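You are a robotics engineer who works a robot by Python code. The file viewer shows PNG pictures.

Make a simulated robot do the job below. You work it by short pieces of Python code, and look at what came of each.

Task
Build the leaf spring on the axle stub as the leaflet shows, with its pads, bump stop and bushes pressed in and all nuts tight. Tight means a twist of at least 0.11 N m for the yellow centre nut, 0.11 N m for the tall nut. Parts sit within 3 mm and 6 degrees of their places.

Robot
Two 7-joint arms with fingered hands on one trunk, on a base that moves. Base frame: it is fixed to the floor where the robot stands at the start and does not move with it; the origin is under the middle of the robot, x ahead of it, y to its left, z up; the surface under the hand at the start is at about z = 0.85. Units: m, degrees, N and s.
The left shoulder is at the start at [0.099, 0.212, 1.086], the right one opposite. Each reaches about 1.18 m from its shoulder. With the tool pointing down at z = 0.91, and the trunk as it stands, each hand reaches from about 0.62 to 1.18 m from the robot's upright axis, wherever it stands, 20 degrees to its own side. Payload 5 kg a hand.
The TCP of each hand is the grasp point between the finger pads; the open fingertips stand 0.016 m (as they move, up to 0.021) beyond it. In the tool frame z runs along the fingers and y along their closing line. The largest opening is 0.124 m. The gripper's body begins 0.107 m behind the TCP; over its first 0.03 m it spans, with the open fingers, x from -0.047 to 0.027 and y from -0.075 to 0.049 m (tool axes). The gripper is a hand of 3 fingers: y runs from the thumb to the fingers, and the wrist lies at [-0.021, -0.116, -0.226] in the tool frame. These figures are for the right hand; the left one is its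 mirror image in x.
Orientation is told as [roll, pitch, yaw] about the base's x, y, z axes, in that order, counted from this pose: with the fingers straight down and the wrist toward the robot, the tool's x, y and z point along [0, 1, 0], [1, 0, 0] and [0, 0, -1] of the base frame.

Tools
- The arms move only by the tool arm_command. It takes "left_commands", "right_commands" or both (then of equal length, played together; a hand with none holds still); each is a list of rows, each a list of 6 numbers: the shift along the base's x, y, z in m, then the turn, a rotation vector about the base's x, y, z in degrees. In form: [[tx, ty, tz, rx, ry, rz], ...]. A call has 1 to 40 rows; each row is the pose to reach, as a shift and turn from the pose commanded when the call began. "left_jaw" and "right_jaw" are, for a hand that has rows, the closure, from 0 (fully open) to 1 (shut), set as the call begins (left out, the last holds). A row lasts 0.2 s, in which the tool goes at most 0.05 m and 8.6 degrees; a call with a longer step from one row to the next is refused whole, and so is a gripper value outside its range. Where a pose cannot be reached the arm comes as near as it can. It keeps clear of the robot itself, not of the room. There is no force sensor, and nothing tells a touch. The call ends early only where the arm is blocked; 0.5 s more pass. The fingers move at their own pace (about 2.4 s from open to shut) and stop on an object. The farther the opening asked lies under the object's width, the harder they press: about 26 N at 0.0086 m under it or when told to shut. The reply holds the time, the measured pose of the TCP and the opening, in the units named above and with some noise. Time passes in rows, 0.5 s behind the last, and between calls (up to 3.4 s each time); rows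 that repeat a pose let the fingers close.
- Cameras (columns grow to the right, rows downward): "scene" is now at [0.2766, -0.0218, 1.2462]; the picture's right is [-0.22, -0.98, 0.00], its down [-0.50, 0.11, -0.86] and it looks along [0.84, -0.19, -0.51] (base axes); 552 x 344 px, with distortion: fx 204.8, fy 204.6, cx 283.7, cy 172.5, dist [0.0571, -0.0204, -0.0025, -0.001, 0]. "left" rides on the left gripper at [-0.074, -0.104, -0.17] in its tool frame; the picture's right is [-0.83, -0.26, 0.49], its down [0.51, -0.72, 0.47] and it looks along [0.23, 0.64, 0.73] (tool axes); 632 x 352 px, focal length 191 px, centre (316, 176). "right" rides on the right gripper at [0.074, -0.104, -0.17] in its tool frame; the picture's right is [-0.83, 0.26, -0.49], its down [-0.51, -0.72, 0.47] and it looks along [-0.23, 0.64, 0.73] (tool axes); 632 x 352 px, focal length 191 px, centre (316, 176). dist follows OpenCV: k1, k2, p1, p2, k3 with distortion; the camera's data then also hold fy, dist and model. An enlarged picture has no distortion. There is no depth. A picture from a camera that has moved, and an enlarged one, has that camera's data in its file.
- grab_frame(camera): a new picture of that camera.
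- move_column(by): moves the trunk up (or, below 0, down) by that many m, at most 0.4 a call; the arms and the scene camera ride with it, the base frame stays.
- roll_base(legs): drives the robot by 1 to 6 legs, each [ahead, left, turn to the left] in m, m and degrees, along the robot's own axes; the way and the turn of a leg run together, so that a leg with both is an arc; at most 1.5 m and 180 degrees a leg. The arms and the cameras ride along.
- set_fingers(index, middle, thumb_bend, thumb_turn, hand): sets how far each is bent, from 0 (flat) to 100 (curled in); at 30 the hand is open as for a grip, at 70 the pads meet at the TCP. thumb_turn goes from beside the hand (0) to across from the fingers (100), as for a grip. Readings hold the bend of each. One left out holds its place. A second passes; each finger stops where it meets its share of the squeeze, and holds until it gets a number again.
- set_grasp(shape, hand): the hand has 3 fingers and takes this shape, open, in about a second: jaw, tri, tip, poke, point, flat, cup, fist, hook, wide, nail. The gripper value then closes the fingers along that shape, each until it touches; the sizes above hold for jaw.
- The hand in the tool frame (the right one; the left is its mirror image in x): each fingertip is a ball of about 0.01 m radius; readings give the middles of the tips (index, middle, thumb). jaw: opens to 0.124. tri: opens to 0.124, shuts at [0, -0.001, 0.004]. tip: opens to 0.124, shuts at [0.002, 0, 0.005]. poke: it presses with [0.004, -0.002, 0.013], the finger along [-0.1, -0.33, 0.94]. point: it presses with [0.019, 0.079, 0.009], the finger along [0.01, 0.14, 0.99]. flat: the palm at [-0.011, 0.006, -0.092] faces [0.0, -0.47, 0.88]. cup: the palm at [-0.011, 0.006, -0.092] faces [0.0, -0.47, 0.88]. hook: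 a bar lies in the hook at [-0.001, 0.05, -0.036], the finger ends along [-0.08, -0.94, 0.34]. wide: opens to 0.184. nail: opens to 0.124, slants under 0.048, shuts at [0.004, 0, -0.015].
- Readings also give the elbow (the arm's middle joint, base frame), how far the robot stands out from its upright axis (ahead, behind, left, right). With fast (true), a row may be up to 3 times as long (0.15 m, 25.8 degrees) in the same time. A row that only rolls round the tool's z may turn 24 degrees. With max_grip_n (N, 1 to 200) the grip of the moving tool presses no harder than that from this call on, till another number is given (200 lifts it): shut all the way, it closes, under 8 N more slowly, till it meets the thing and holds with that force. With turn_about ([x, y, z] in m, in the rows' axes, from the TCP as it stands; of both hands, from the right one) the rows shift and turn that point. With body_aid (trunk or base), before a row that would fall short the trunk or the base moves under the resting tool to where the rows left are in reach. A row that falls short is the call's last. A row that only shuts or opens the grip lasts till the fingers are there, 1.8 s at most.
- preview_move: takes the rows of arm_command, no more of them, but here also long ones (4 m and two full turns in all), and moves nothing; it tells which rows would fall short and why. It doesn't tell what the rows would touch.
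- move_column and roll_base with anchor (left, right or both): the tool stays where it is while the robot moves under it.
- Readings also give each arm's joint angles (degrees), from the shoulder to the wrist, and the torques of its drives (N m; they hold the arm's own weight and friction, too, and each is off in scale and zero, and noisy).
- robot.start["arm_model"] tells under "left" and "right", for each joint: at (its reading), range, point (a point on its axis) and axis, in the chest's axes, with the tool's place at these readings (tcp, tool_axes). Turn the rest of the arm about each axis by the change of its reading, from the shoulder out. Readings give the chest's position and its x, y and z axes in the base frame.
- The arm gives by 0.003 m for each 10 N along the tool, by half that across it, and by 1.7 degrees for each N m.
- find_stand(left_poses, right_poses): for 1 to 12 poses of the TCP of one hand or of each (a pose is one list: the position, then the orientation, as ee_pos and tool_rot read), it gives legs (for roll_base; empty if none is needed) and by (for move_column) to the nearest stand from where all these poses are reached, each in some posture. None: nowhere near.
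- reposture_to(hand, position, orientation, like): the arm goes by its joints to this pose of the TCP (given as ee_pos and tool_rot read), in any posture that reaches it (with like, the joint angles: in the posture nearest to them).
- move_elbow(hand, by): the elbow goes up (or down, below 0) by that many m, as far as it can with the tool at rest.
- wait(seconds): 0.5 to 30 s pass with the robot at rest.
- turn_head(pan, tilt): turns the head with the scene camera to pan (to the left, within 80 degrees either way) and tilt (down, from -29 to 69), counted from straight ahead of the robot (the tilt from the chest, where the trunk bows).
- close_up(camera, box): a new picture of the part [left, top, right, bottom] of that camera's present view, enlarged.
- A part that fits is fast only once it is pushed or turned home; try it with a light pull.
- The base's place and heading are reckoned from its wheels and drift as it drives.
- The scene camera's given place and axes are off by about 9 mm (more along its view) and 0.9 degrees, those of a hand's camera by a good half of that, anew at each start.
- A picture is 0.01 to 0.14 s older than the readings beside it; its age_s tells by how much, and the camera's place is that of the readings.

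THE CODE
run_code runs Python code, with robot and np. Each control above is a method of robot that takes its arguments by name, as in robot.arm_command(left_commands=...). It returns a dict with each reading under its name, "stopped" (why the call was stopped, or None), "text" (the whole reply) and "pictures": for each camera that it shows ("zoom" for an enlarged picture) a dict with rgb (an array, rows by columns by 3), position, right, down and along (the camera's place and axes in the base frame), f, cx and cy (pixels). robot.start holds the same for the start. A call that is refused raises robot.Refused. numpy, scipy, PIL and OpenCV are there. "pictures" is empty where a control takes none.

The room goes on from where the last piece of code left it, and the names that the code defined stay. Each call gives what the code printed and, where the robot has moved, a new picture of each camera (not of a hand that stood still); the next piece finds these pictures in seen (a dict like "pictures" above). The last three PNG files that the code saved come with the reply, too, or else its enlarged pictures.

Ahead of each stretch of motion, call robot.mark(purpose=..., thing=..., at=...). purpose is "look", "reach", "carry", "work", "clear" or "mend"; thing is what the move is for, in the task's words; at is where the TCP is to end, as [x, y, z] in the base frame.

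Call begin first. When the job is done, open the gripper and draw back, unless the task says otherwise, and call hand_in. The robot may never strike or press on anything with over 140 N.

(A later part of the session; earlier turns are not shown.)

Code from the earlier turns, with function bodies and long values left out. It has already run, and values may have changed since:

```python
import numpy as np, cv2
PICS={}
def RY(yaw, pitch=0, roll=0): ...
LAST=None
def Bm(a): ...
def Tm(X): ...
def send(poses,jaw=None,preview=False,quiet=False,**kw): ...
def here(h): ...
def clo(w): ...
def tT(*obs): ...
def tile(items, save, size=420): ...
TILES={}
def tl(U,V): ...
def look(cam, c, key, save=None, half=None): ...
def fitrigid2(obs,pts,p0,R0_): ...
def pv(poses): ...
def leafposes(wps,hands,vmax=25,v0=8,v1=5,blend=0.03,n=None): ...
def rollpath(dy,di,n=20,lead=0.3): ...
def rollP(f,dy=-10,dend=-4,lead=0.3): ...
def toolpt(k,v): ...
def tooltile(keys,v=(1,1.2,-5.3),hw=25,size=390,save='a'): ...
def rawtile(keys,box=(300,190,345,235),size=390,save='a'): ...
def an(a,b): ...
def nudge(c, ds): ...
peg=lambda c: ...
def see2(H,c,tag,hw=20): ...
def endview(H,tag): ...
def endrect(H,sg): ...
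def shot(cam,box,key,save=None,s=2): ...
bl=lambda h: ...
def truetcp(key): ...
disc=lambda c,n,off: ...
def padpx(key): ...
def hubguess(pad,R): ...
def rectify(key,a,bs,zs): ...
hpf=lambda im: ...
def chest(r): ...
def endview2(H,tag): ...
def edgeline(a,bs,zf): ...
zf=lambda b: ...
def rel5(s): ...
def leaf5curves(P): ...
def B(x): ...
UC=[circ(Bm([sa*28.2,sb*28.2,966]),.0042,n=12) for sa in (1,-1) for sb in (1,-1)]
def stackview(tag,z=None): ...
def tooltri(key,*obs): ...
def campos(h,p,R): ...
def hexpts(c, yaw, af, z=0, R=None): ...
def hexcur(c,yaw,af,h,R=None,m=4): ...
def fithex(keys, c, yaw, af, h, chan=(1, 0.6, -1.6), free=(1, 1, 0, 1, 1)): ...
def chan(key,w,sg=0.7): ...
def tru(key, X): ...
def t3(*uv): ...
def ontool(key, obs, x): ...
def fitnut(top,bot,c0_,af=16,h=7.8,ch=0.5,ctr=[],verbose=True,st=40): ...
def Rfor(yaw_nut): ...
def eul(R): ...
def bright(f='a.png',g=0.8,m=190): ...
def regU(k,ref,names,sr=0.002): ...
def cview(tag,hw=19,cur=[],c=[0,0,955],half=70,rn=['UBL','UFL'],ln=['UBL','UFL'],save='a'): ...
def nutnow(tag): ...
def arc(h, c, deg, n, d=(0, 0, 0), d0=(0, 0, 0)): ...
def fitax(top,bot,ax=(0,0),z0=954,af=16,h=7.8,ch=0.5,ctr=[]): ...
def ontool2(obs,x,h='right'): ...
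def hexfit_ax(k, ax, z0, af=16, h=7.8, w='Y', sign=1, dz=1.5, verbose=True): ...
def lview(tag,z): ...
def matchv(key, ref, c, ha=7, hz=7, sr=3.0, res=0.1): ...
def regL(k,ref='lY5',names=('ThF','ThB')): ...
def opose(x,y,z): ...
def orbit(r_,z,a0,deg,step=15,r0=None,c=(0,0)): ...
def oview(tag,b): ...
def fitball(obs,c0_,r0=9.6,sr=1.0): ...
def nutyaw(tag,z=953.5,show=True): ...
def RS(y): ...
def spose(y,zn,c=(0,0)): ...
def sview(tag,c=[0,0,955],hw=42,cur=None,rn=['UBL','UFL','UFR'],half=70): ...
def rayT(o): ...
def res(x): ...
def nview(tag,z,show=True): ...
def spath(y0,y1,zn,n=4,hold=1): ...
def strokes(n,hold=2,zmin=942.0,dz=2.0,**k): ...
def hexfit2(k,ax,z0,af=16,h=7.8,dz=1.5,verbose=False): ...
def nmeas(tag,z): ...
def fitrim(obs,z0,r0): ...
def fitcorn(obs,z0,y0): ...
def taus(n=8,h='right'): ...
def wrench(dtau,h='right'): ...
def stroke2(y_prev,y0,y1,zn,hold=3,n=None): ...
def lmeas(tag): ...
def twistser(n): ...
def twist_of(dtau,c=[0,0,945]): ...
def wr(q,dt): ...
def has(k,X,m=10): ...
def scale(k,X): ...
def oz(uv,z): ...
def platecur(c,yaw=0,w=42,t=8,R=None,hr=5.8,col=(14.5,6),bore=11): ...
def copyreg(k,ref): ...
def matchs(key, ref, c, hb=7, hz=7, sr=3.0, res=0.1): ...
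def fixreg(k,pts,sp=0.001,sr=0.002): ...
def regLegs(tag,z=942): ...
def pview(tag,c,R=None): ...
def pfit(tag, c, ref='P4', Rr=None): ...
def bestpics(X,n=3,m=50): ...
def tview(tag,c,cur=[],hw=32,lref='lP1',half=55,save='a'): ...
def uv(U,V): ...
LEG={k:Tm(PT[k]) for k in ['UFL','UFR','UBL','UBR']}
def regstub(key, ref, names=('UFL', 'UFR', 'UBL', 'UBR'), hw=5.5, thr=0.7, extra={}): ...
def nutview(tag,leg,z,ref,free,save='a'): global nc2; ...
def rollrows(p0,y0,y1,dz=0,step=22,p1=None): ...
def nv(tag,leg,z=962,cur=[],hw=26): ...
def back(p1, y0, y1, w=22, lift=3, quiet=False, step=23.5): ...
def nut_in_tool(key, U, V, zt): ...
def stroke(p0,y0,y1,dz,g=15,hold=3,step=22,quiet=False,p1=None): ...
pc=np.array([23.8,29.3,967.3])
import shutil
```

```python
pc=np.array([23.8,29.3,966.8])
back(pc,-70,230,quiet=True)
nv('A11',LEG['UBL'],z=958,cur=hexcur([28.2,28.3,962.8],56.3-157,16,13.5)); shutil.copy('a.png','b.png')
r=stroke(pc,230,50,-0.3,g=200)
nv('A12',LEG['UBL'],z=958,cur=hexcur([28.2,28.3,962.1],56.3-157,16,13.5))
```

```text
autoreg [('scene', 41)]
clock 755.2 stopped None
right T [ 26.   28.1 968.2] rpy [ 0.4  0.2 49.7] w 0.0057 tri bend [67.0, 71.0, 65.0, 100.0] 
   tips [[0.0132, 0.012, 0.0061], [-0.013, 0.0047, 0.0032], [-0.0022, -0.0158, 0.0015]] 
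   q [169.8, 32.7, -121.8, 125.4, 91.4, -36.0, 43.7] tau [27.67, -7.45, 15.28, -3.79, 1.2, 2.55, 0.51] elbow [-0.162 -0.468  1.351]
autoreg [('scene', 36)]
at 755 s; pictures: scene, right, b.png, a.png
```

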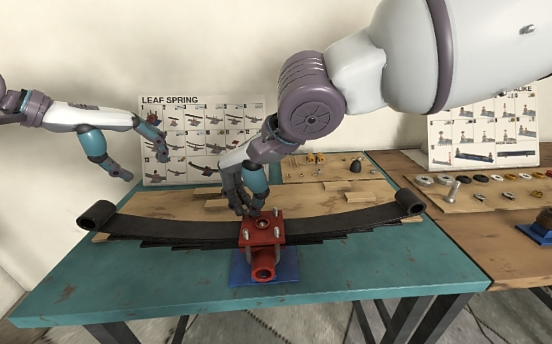

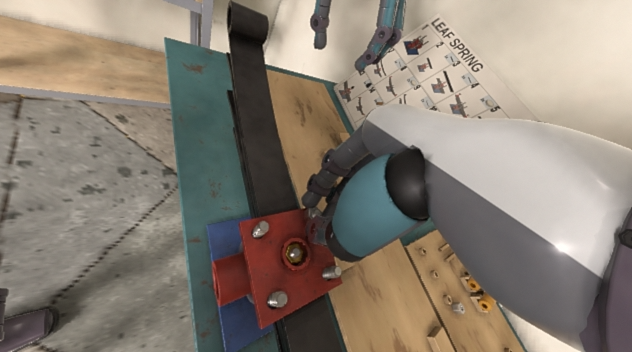

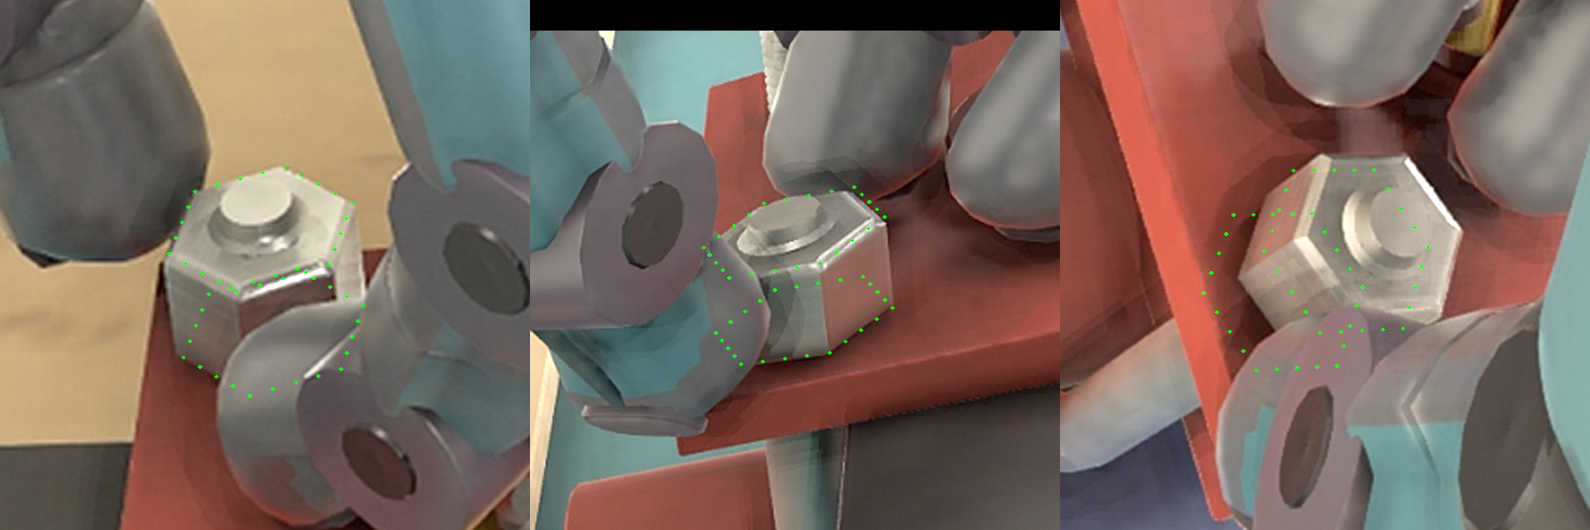

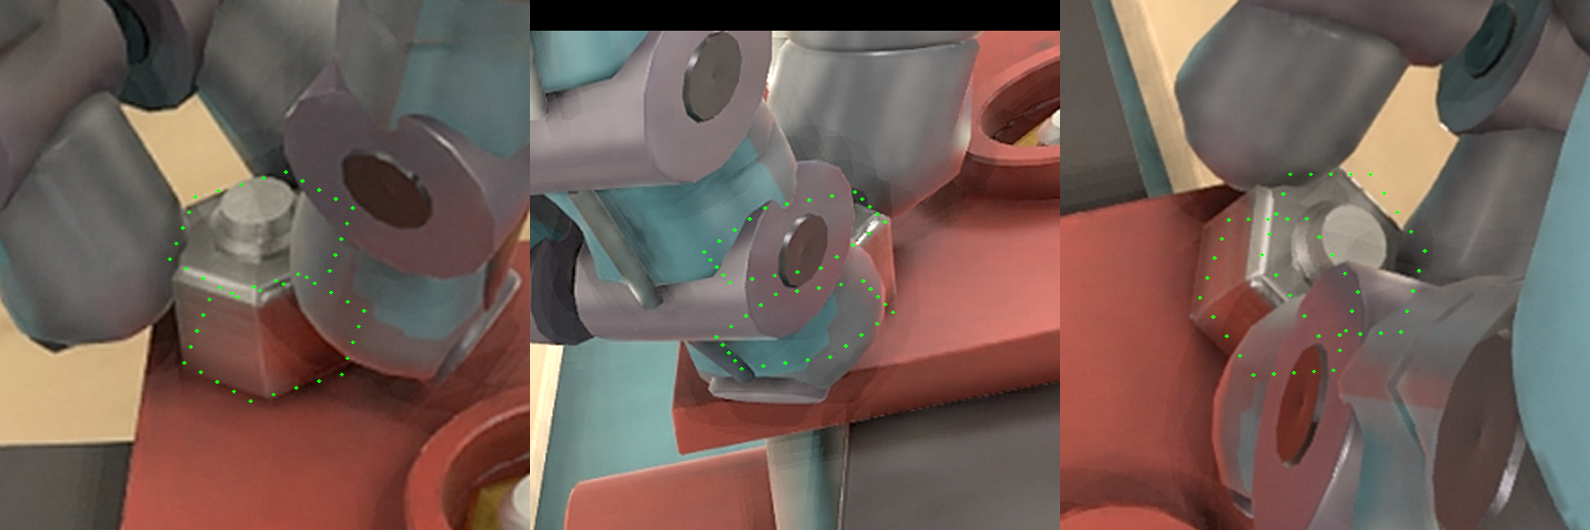

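```python
p,R=here('right')
r=send({'right':rollrows(p,50,20,dz=-0.3,step=10)})
nv('A13',LEG['UBL'],z=958,cur=hexcur([28.2,28.3,962.0],56.3-157+9-30,16,13.5))
```

```text
!! right err 0.0081 None clock: 756.3
left_ee_pos: [0.9024, 0.1942, 1.0156]
left_tool_rot: [0.1, -15.1, -72.9]
left_gripper_width: 0.0568
left_shape: jaw
left_bend: [51.0, 52.0, 50.0, 100.0]
left_fingertips: [[-0.0089, 0.0384, 0.0045], [0.0162, 0.0363, 0.0048], [-0.0001, -0.039, 0.0032]]
left_joint angles: [-23.5, 105.5, 70.3, 110.4, 116.2, -45.8, -19.9]
left_joint torques: [24.7, 13.51, 14.92, -2.41, 0.53, 1.48, 0.14]
le
clock 756.3 stopped None
right T [ 25.2  28.  974.1] rpy [ 0.4 -0.3 19.7] w 0.001 tri bend [69.0, 73.0, 69.0, 100.0] 
   tips [[0.0125, 0.0097, 0.0055], [-0.0142, -0.0007, 0.0004], [-0.0012, -0.0059, -0.0003]] 
   q [160.8, 31.7, -108.6, 129.0, 74.8, -63.5, 83.5] tau [25.25, -8.49, 12.15, -4.39, 0.22, 2.33, 0.58] elbow [-0.124 -0.458  1.313]
autoreg [('scene', 40)]
at 756 s; pictures: scene, right, a.png
```

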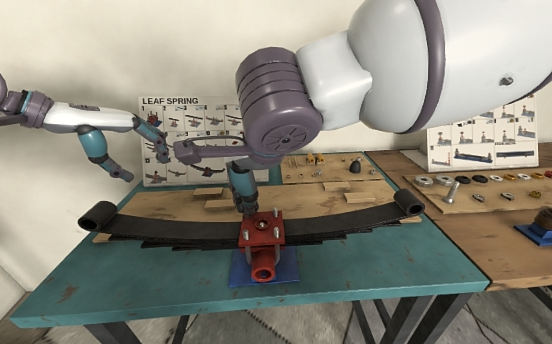

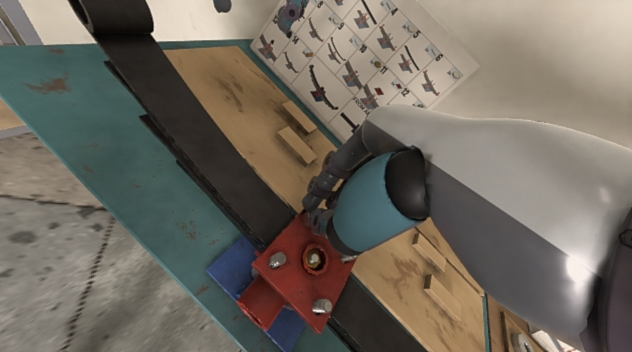

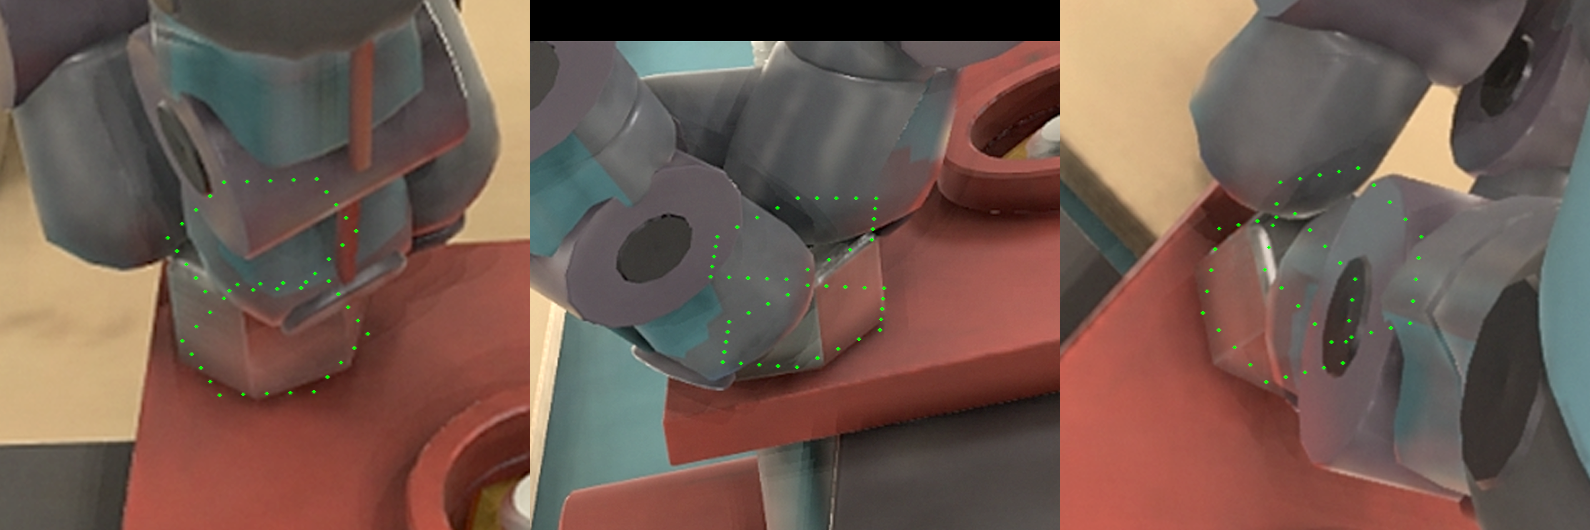

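```python
c=np.array([28.2,28.3,958])
tile([('sA10',c,30,[]),('lA10',c,30,[])],'a',size=790); bright('a.png')
```

```text
at 756 s; pictures: a.png
```

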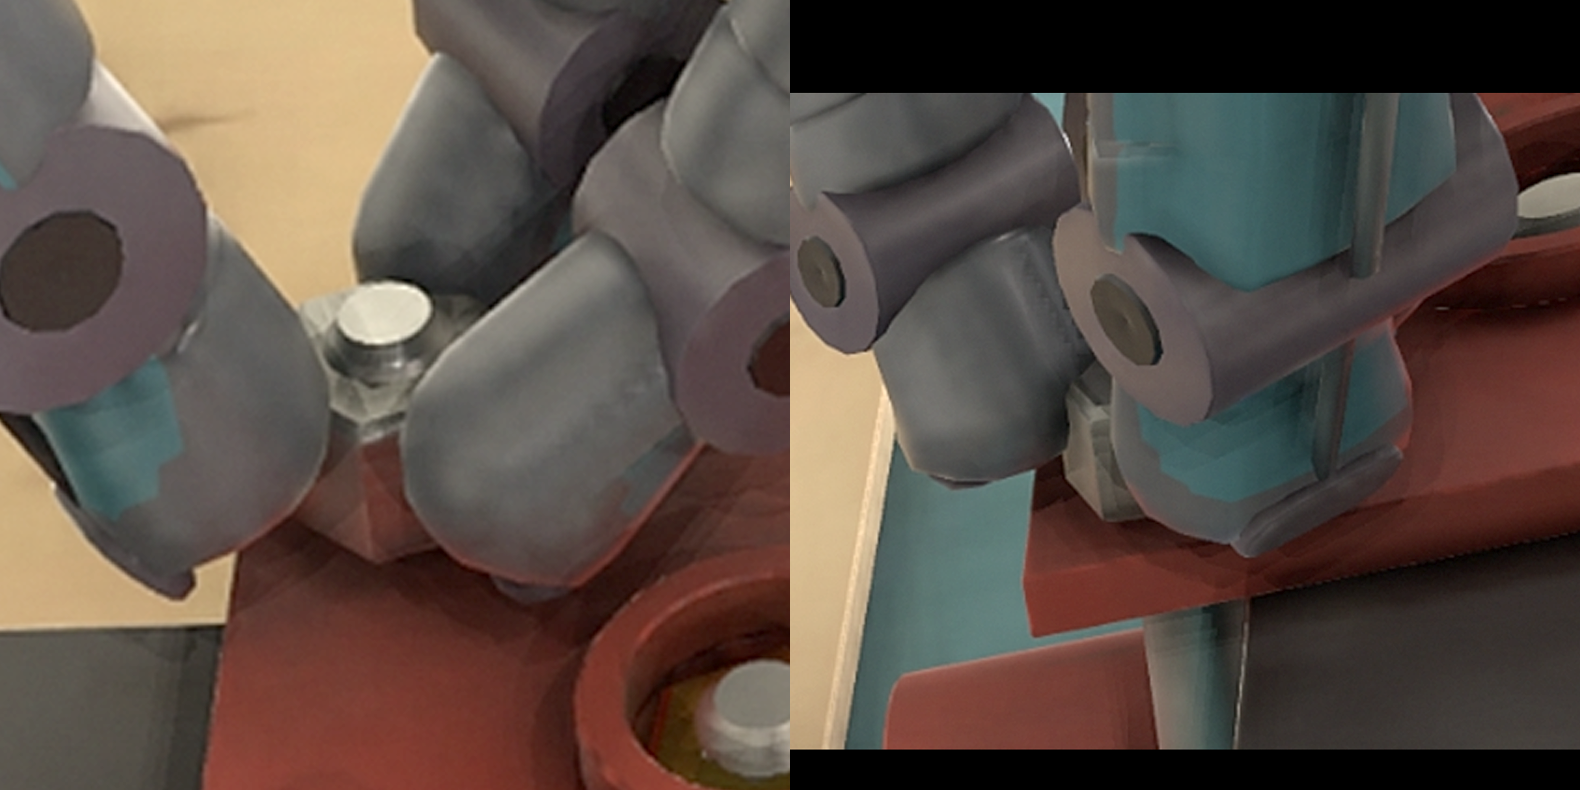

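```python
th=fitball([tl(328,420),tl(320,470),tl(295,515),tl(318,365),tl(1112,440),tl(1125,485),tl(1165,522),tl(1215,540)],[22,43,964],r0=11)
print('nail', tT(tl(180,598),tl(1250,555)), tT(tl(180,598),tl(1400,460)), tT(tl(180,598),tl(1330,505)))
print('middle nail',tT(tl(530,600),tl(1250,555)))
p=PICS['rA10']; t,R=p['tcp']; print(Tm(t), Tm(t+R@np.array([0.0002,-0.0147,0.0016])))
look('right',[0,0,955],'rA13w',half=60); tile([('rA13w',[0,0,955],62,UC)],'a',size=1000); bright('a.png')
```

```text
ball [ 21.   43.7 963.3  11.4] res 0.33
nail (array([ 22.2,  44.5, 946.7]), [2.03, 2.03]) (array([ 12. ,  43.1, 954.4]), [0.52, 0.52]) (array([ 16.6,  43.7, 950.8]), [1.19, 1.19])
middle nail (array([ 26.7,  20.9, 934.3]), [2.58, 2.58])
[ 22.485   29.2419 966.8736] [ 17.6634  43.1358 965.3246]
at 756 s; pictures: a.png
```

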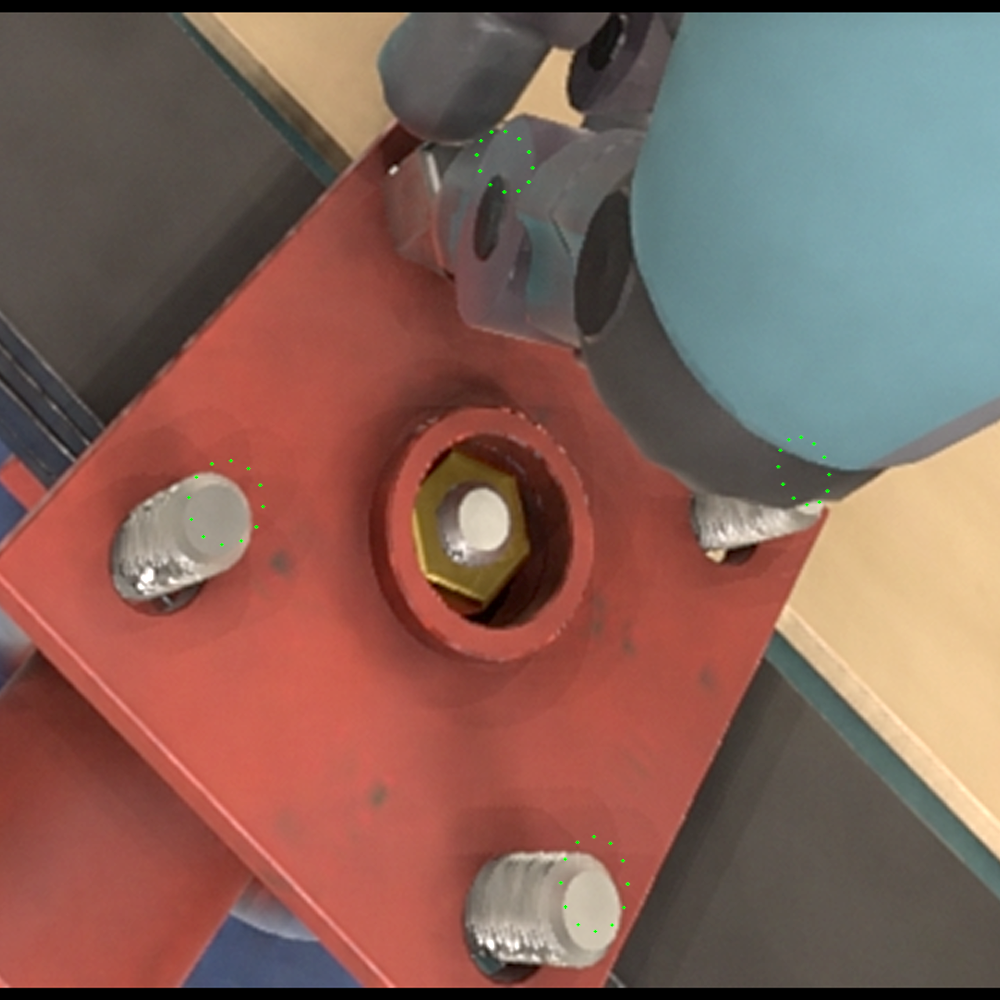

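```python
fixreg('rA13w',[(LEG['UFL'],uv(217,519)),(LEG['UFR'],uv(592,912)),([0,0,952.1],uv(484,520))],sp=0.002,sr=0.003)
print(truetcp('rA13w'), here('right')[0], Tm(np.array(LAST['right_ee_pos'])))
# nut's present yaw
tile([('sA13',c,20,[]),('lA13',c,20,[])],'a',size=790); bright('a.png')
```

```text
[ 27.2773  27.8097 970.6849] [ 23.8  29.3 966.2] [ 25.2293  28.0153 974.1   ]
at 756 s; pictures: a.png
```

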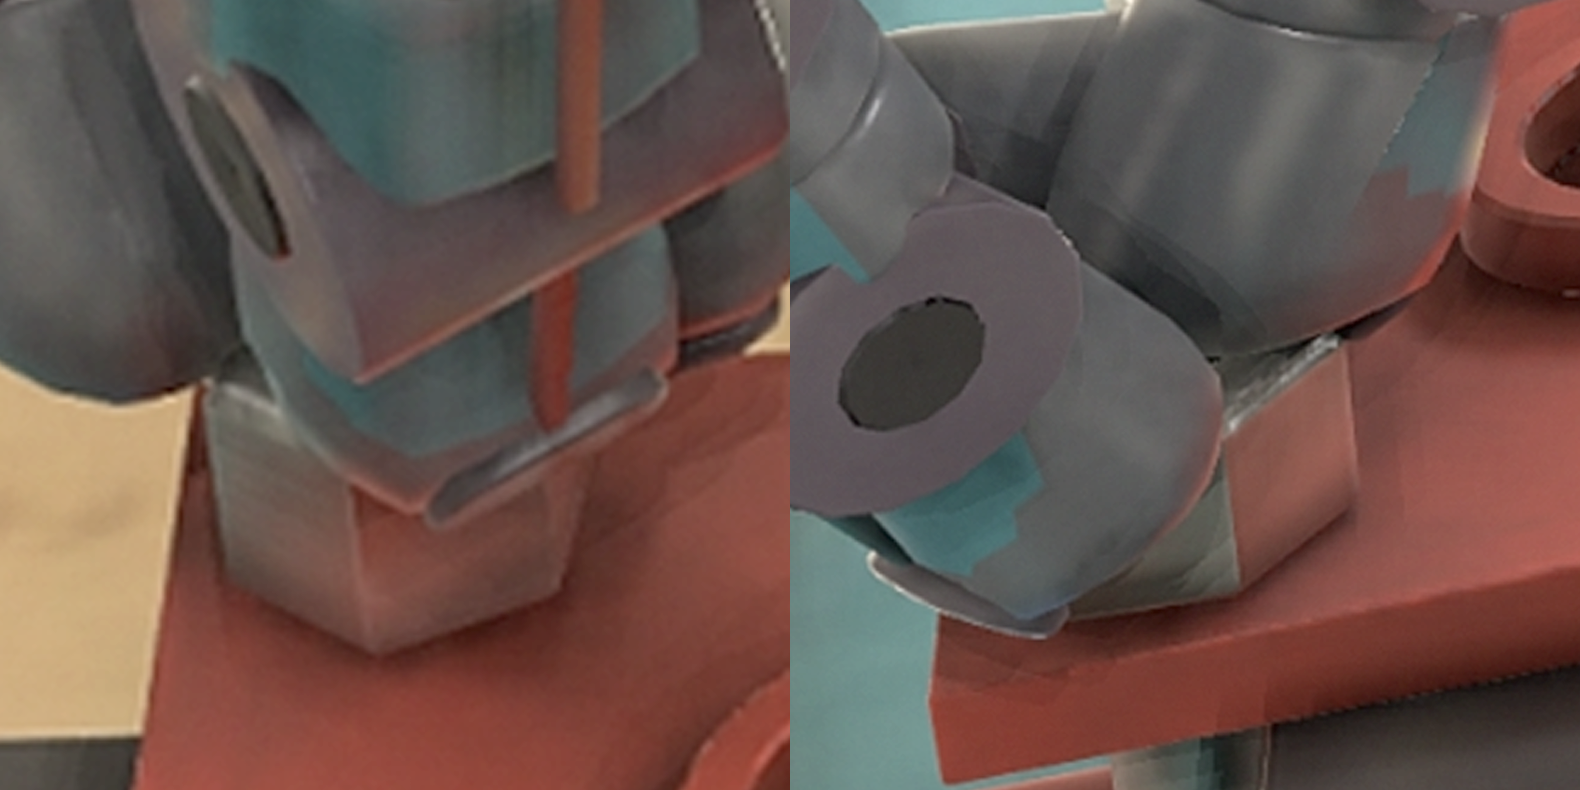

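```python
zA,yA=fitax([tl(210,388),tl(1230,432),tl(1340,342)],[tl(228,580),tl(375,652),tl(560,590),tl(1243,585),tl(1357,505)],ax=(28.2,28.3),z0=962,af=16,h=13.5,ch=0.3)
robot.mark(purpose='mend',thing='tall nut',at=list(Bm([28.2,28.3,965])))
q=np.array([25.3,28.8,0])
rows=[(Bm(q+[0,0,972]),RY(20)),(Bm(q+[0,0,973]),RY(14)),(Bm(q+[0,0,972]),RY(7)),(Bm(q+[0,0,969]),RY(2)),(Bm(q+[0,0,966]),RY(2))]
r=send({'right':rows},{'right':clo(22)})
nv('A14',LEG['UBL'],z=958,cur=hexcur([28.2,28.3,zA],yA,16,13.5),hw=34)
```

```text
top z 961.07 yaw 20.7 off [0.9 0. ] rms 0.72
clock 757.8 stopped None
right T [ 24.7  29.6 966.2] rpy [0.1 0.1 1.8] w 0.0247 tri bend [63.0, 62.0, 60.0, 100.0] 
   tips [[0.0124, 0.021, 0.0041], [-0.012, 0.0208, 0.0052], [-0.0002, -0.0277, 0.0041]] 
   q [152.6, 28.5, -99.6, 128.2, 73.1, -83.0, 99.4] tau [31.4, -0.72, 14.29, -5.9, -1.31, -0.19, 0.14] elbow [-0.081 -0.432  1.265]
autoreg [('scene', 44)]
at 758 s; pictures: scene, right, a.png
```

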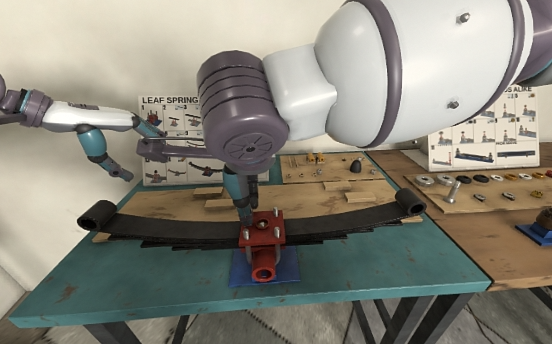

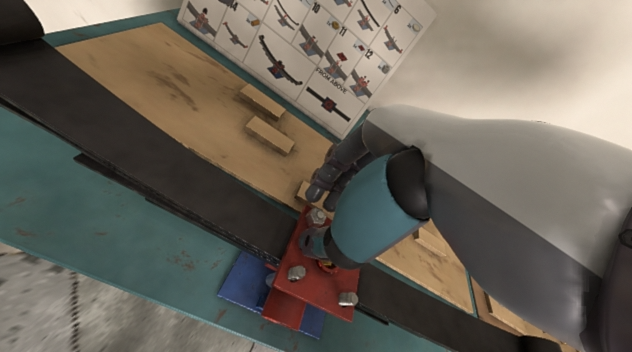

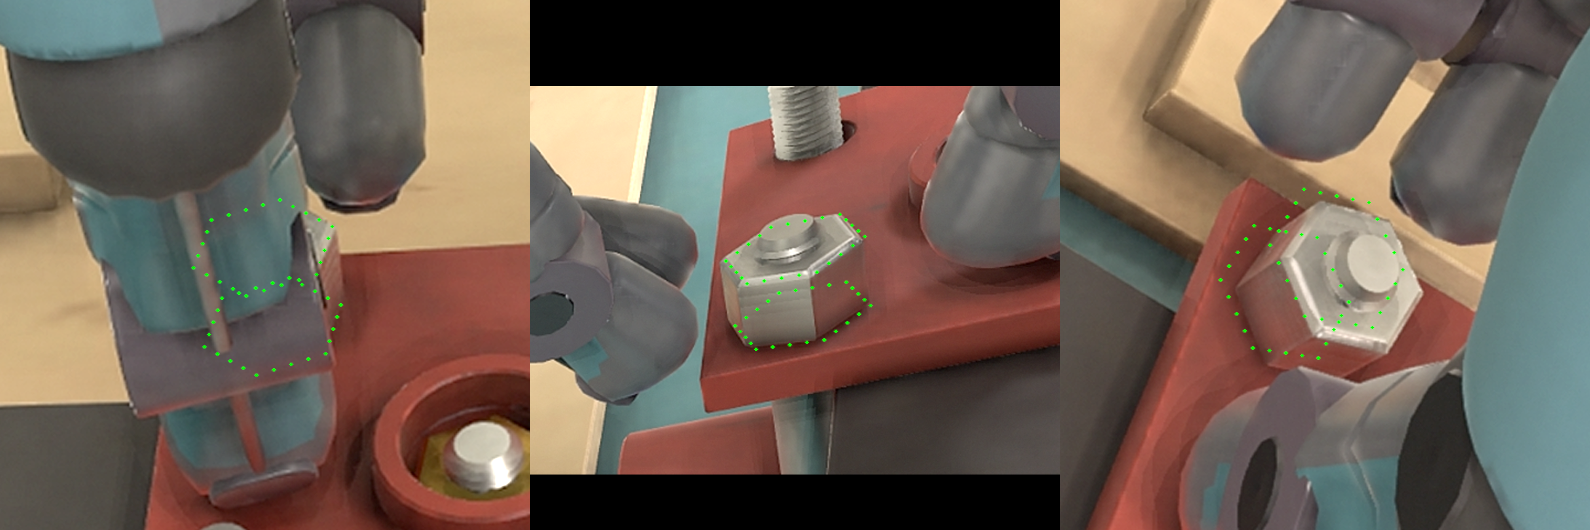

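```python
look('right',[0,0,955],'rA14w',half=60); tile([('rA14w',[0,0,955],62,UC)],'b',size=1000); bright('b.png'); TW=dict(TILES)
tile([('lA14',c,22,[]),('rA14',c,22,[])],'a',size=790); bright('a.png')
```

```text
at 758 s; pictures: b.png, a.png
```

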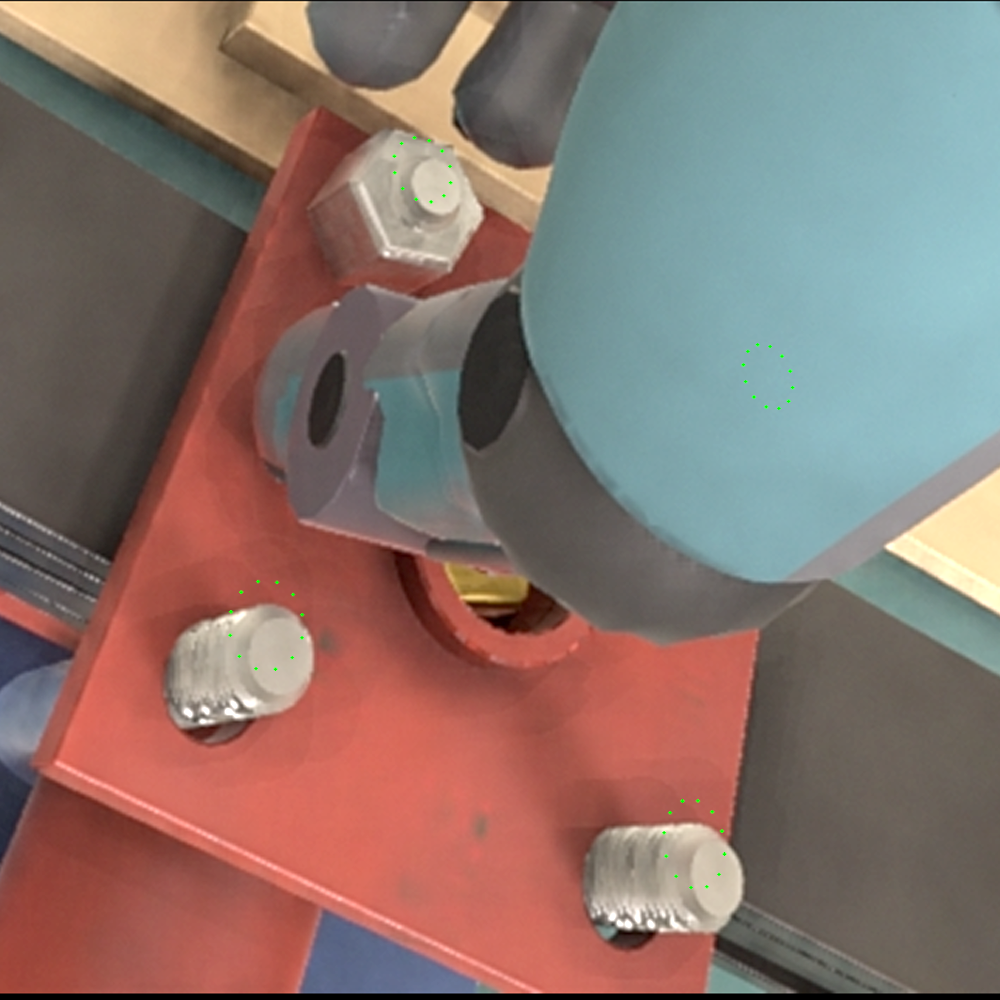

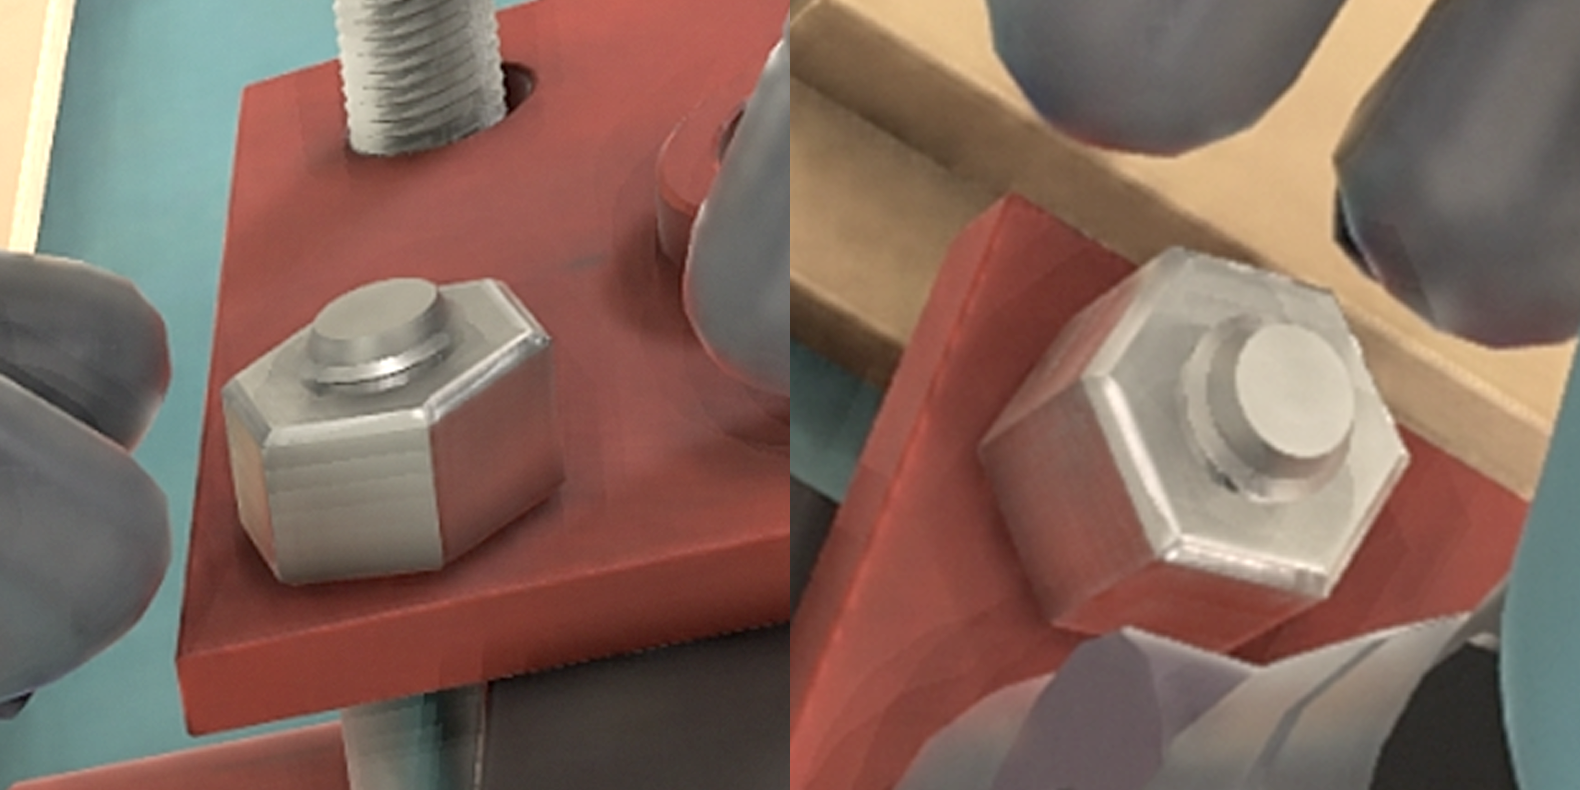

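```python
top=[tl(225,388),tl(268,442),tl(427,418),tl(548,342),tl(495,281),tl(1088,380),tl(1168,552),tl(1324,592),tl(1407,457),tl(1331,293),tl(1175,250)]
bot=[tl(280,580),tl(441,568),tl(563,483),tl(982,447),tl(1055,622)]
TL=dict(TILES); TILES.update(TW)
fixreg('rA14w',[(LEG['UFL'],uv(276,654)),(LEG['UFR'],uv(715,877)),(LEG['UBL'],uv(434,185))],sp=0.002,sr=0.003)
print('true',truetcp('rA14w'),'cmd',here('right')[0],'read',Tm(np.array(LAST['right_ee_pos'])))
for h in (13,13.5,14):
    nc,ny_,nR_=fitnut(top,bot,[28,28,962],af=16,h=h,ch=0.4,st=2)
for af in (15.5,16,16.5):
    nc,ny_,nR_=fitnut(top,bot,[28,28,962],af=af,h=13,ch=0.4,st=2)
SB=twistser(4); print(SB.mean(0).round(2),SB.std(0).round(2))
```

```text
true [ 28.4449  29.5305 965.0047] cmd [ 25.3  28.8 966. ] read [ 24.6626  29.6211 966.2   ]
nut [ 28.7  27.6 960.7] yaw 17.3 tilt about a,b [-0.3 -0.2] rms 0.45
nut [ 28.7  27.6 960.8] yaw 17.3 tilt about a,b [-0.5 -0.3] rms 0.47
nut [ 28.7  27.6 961. ] yaw 17.3 tilt about a,b [-0.7 -0.4] rms 0.54
nut [ 28.6  27.7 960.7] yaw 17.3 tilt about a,b [-0.4 -0.2] rms 0.66
nut [ 28.7  27.6 960.7] yaw 17.3 tilt about a,b [-0.3 -0.2] rms 0.45
nut [ 28.8  27.6 960.7] yaw 17.4 tilt about a,b [-0.1 -0.2] rms 0.27
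[31.89 -0.96 14.28 -6.54 -1.21 -0.23  0.15] [0.3  0.42 0.29 0.3  0.05 0.05 0.04]
at 760 s; pictures: scene, right
```

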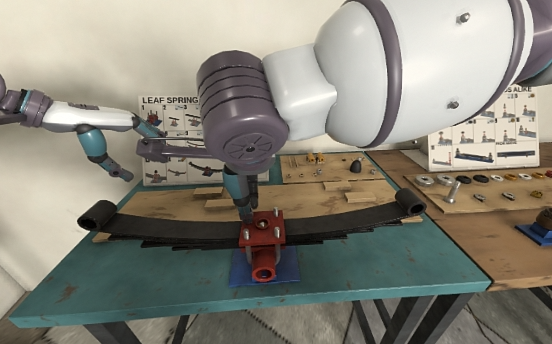

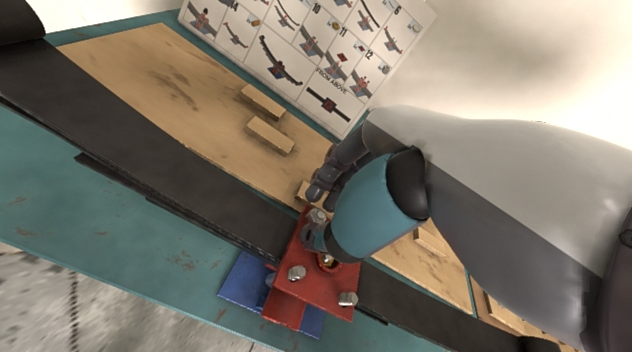

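```python
robot.mark(purpose='work',thing='tall nut',at=list(Bm([28.2,28.3,963.6])))
p,R=here('right'); p0=p+[0,-1.3,-1.4]
r=stroke(p0,2,-28,0,g=200,hold=4,step=7.5)
SA=twistser(4); print(SA.mean(0).round(2),SA.std(0).round(2))
nv('A15',LEG['UBL'],z=958,cur=hexcur([28.7,27.7,960.8],17.3,16.6,13),hw=26)
```

```text
clock 761.9 stopped None
right T [ 22.4  30.6 966.9] rpy [  0.4  -0.2 -27.7] w 0.0048 tri bend [70.0, 70.0, 68.0, 100.0] 
   tips [[0.0143, 0.0103, 0.0055], [-0.0128, 0.0094, 0.0033], [-0.0026, -0.0141, 0.0037]] 
   q [152.1, 20.6, -98.9, 123.6, 80.7, -99.9, 126.8] tau [32.68, 4.16, 12.08, -7.94, -1.77, -2.02, 0.19] elbow [-0.061 -0.37   1.273]
[32.77  3.51 12.51 -8.88 -2.1  -1.57  0.28] [0.33 0.16 0.47 0.23 0.13 0.15 0.06]
autoreg [('scene', 22)]
at 764 s; pictures: scene, right, a.png
```

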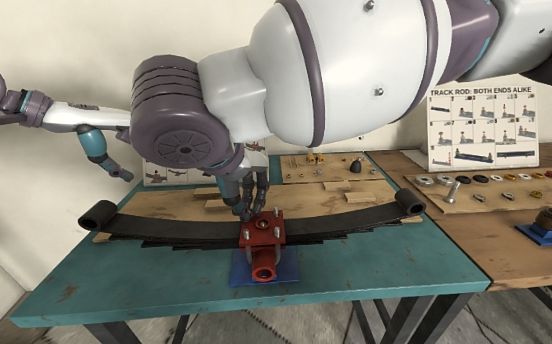

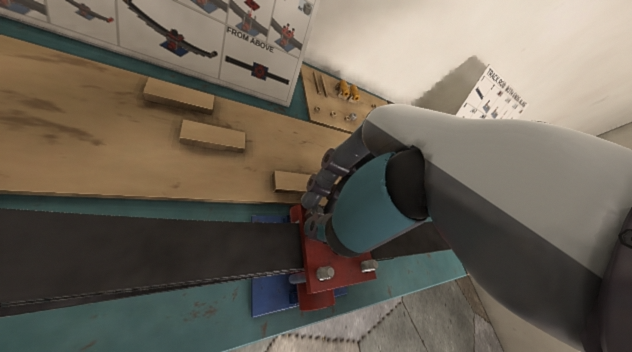

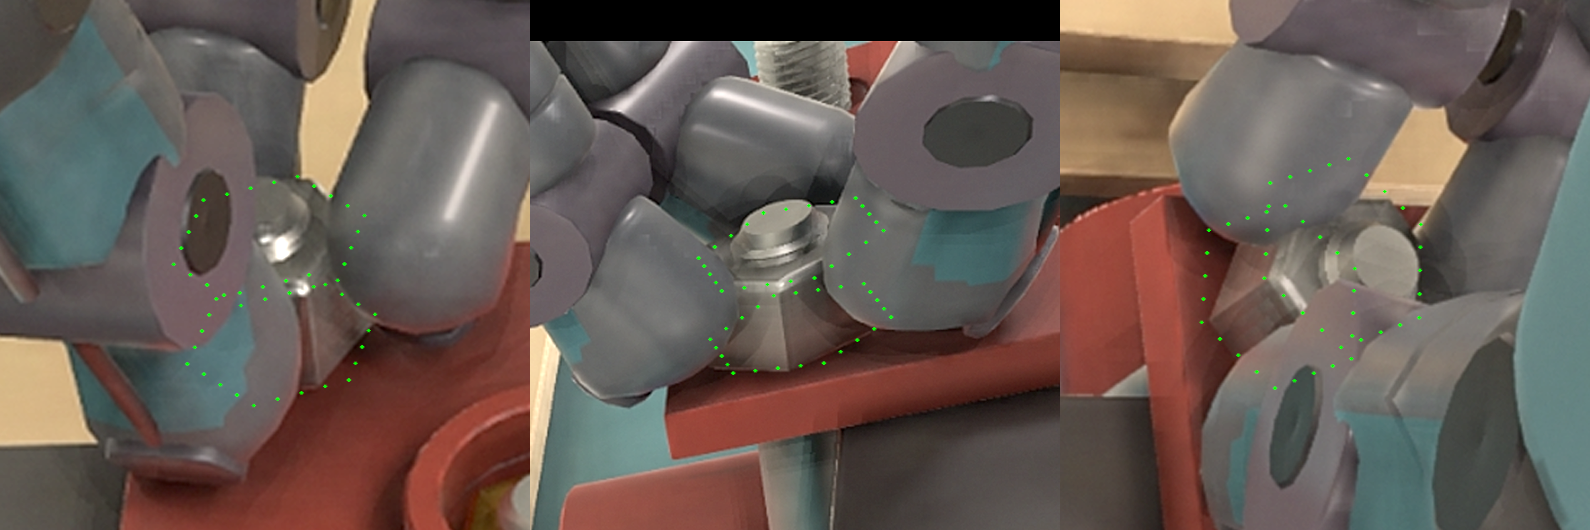

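```python
tile([('sA15',c,26,[]),('lA15',c,26,[])],'a',size=790); bright('a.png')
```

```text
at 764 s; pictures: a.png
```

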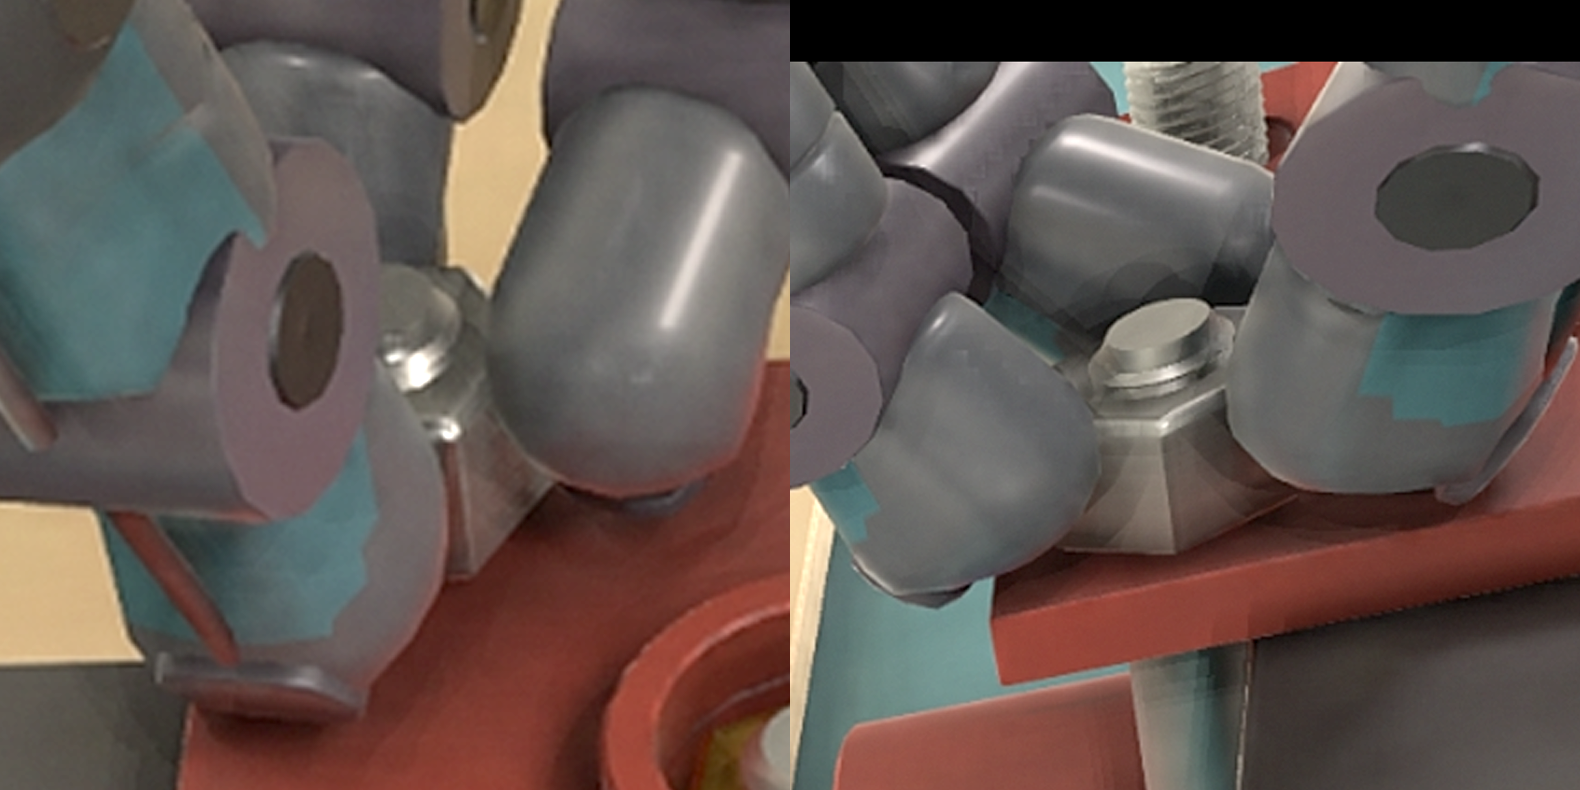

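```python
fitax([tl(450,432),tl(1163,425)],[tl(468,576),tl(1174,553),tl(1300,494)],ax=(28.5,27.9),z0=961,af=16.8,h=13,ch=0.4)
th=fitball([tl(443,510),tl(442,570),tl(420,630),tl(425,440),tl(1228,370),tl(1232,430),tl(1265,472),tl(1320,492)],[14,36,963],r0=11)
print('thumb nail corners',tT(tl(160,680),tl(1450,500)),tT(tl(360,715),tl(1578,345)))
md=fitball([tl(490,350),tl(505,420),tl(545,470),tl(610,497),tl(700,485),tl(745,430)],[28,14,961],r0=9.6,sr=0.05)
```

```text
top z 961.48 yaw 56.3 off [0.3 0. ] rms 0.28
ball [ 13.6  34.9 960.5  11.2] res 0.47
thumb nail corners (array([ 11.1,  42.6, 950.7]), [0.54, 0.54]) (array([  3.3,  28.9, 953.9]), [0.36, 0.36])
ball [ 42.8  14.1 947.4   9.6] res 0.36
at 764 s; pictures: none, as the robot has not moved
```

```python
p,R=here('right'); p1=p+[-0.8,0.8,-1.2]
r=send({'right':rollrows(p,-28,-58,step=7.5,p1=p1)})
SA=twistser(4); print(SA.mean(0).round(2),SA.std(0).round(2))
nv('A16',LEG['UBL'],z=958,cur=hexcur([28.7,27.9,961.2],56.3,16.8,13),hw=26)
```

```text
clock 765.1 stopped None
right T [ 23.1  29.8 967.1] rpy [  0.   -0.4 -57.7] w 0.0053 tri bend [69.0, 70.0, 68.0, 100.0] 
   tips [[0.0136, 0.0115, 0.005], [-0.013, 0.0117, 0.0038], [-0.0024, -0.0142, 0.0027]] 
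   q [155.0, 13.4, -103.0, 114.9, 96.3, -107.1, 151.9] tau [31.87, 5.76, 11.04, -6.52, -0.66, -1.76, 0.33] elbow [-0.057 -0.313  1.298]
[32.6   5.72 11.52 -6.56 -0.66 -2.31  0.19] [0.16 0.56 0.64 0.15 0.04 0.02 0.04]
autoreg [('scene', 18)]
at 767 s; pictures: scene, right, a.png
```

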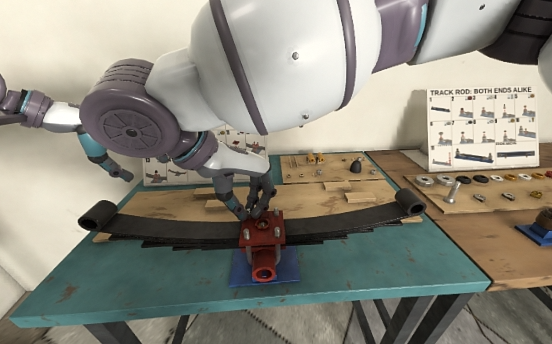

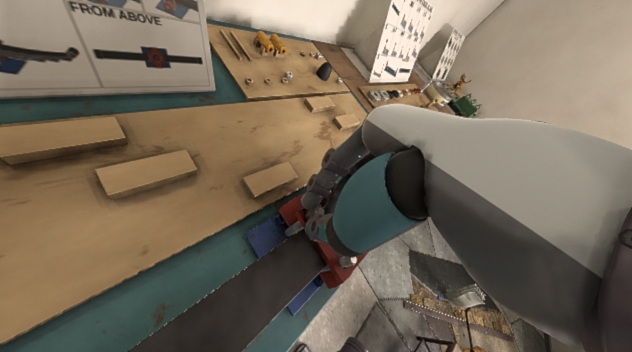

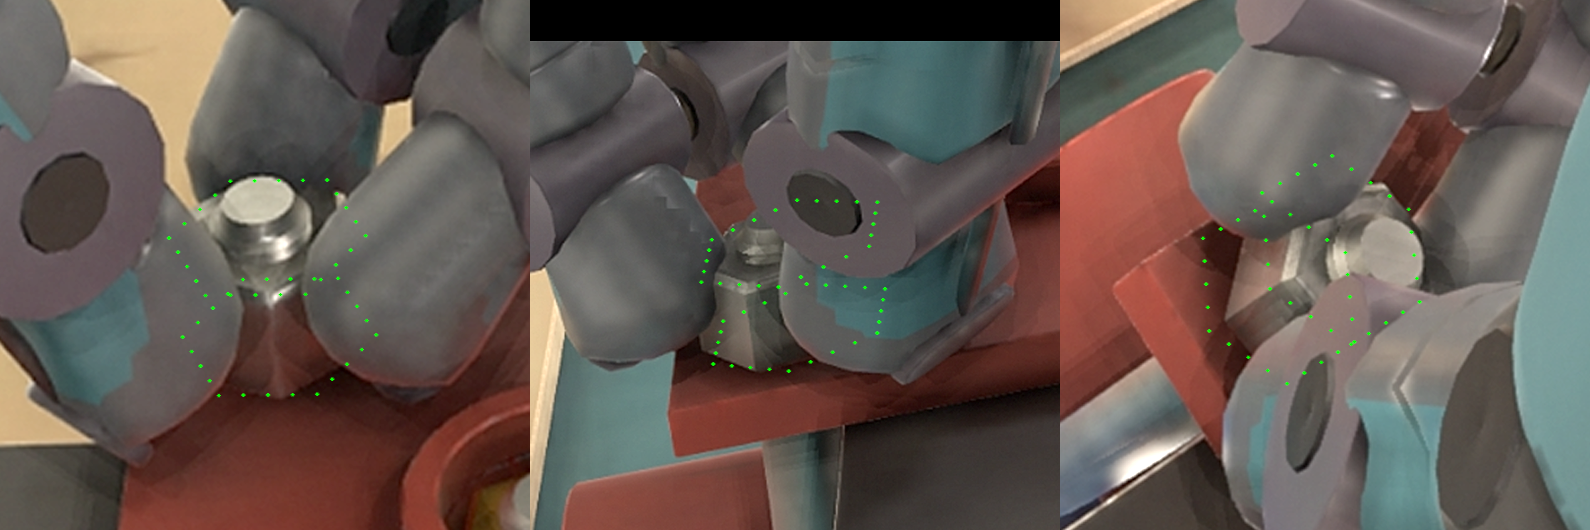

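```python
tile([('sA16',c,26,[]),('lA16',c,26,[])],'b',size=790); bright('b.png')
fitax([tl(276*790/530,298*790/530)],[tl(280*790/530,399*790/530),tl(790+(757-530)*790/530,367*790/530)],ax=(28.5,27.9),z0=961,af=16.8,h=13,ch=0.4)
p,R=here('right'); p1=p+[0,0,0.8]
r=send({'right':rollrows(p,-58,-76,step=6,p1=p1)})
SA=twistser(4); print(SA.mean(0).round(2),SA.std(0).round(2))
nv('A17',LEG['UBL'],z=958,cur=hexcur([28.7,27.9,961.2],56.3-23,16.8,13),hw=26)
```

```text
top z 961.83 yaw 36.2 off [ 0. -0.] rms 0.38
clock 768.1 stopped None
right T [ 23.2  31.  964.5] rpy [  0.3   0.  -75.6] w 0.0056 tri bend [70.0, 70.0, 68.0, 100.0] 
   tips [[0.0133, 0.0112, 0.004], [-0.0132, 0.0098, 0.0033], [-0.0009, -0.014, 0.003]] 
   q [154.6, 11.0, -104.0, 109.2, 105.3, -110.3, 166.1] tau [33.09, 6.91, 10.38, -6.17, -0.43, -2.86, 0.3] elbow [-0.053 -0.293  1.301]
[33.39  7.08 10.2  -6.48 -0.41 -2.95  0.26] [0.35 0.55 0.41 0.58 0.05 0.09 0.1 ]
autoreg [('scene', 22)]
at 770 s; pictures: scene, right, b.png, a.png
```

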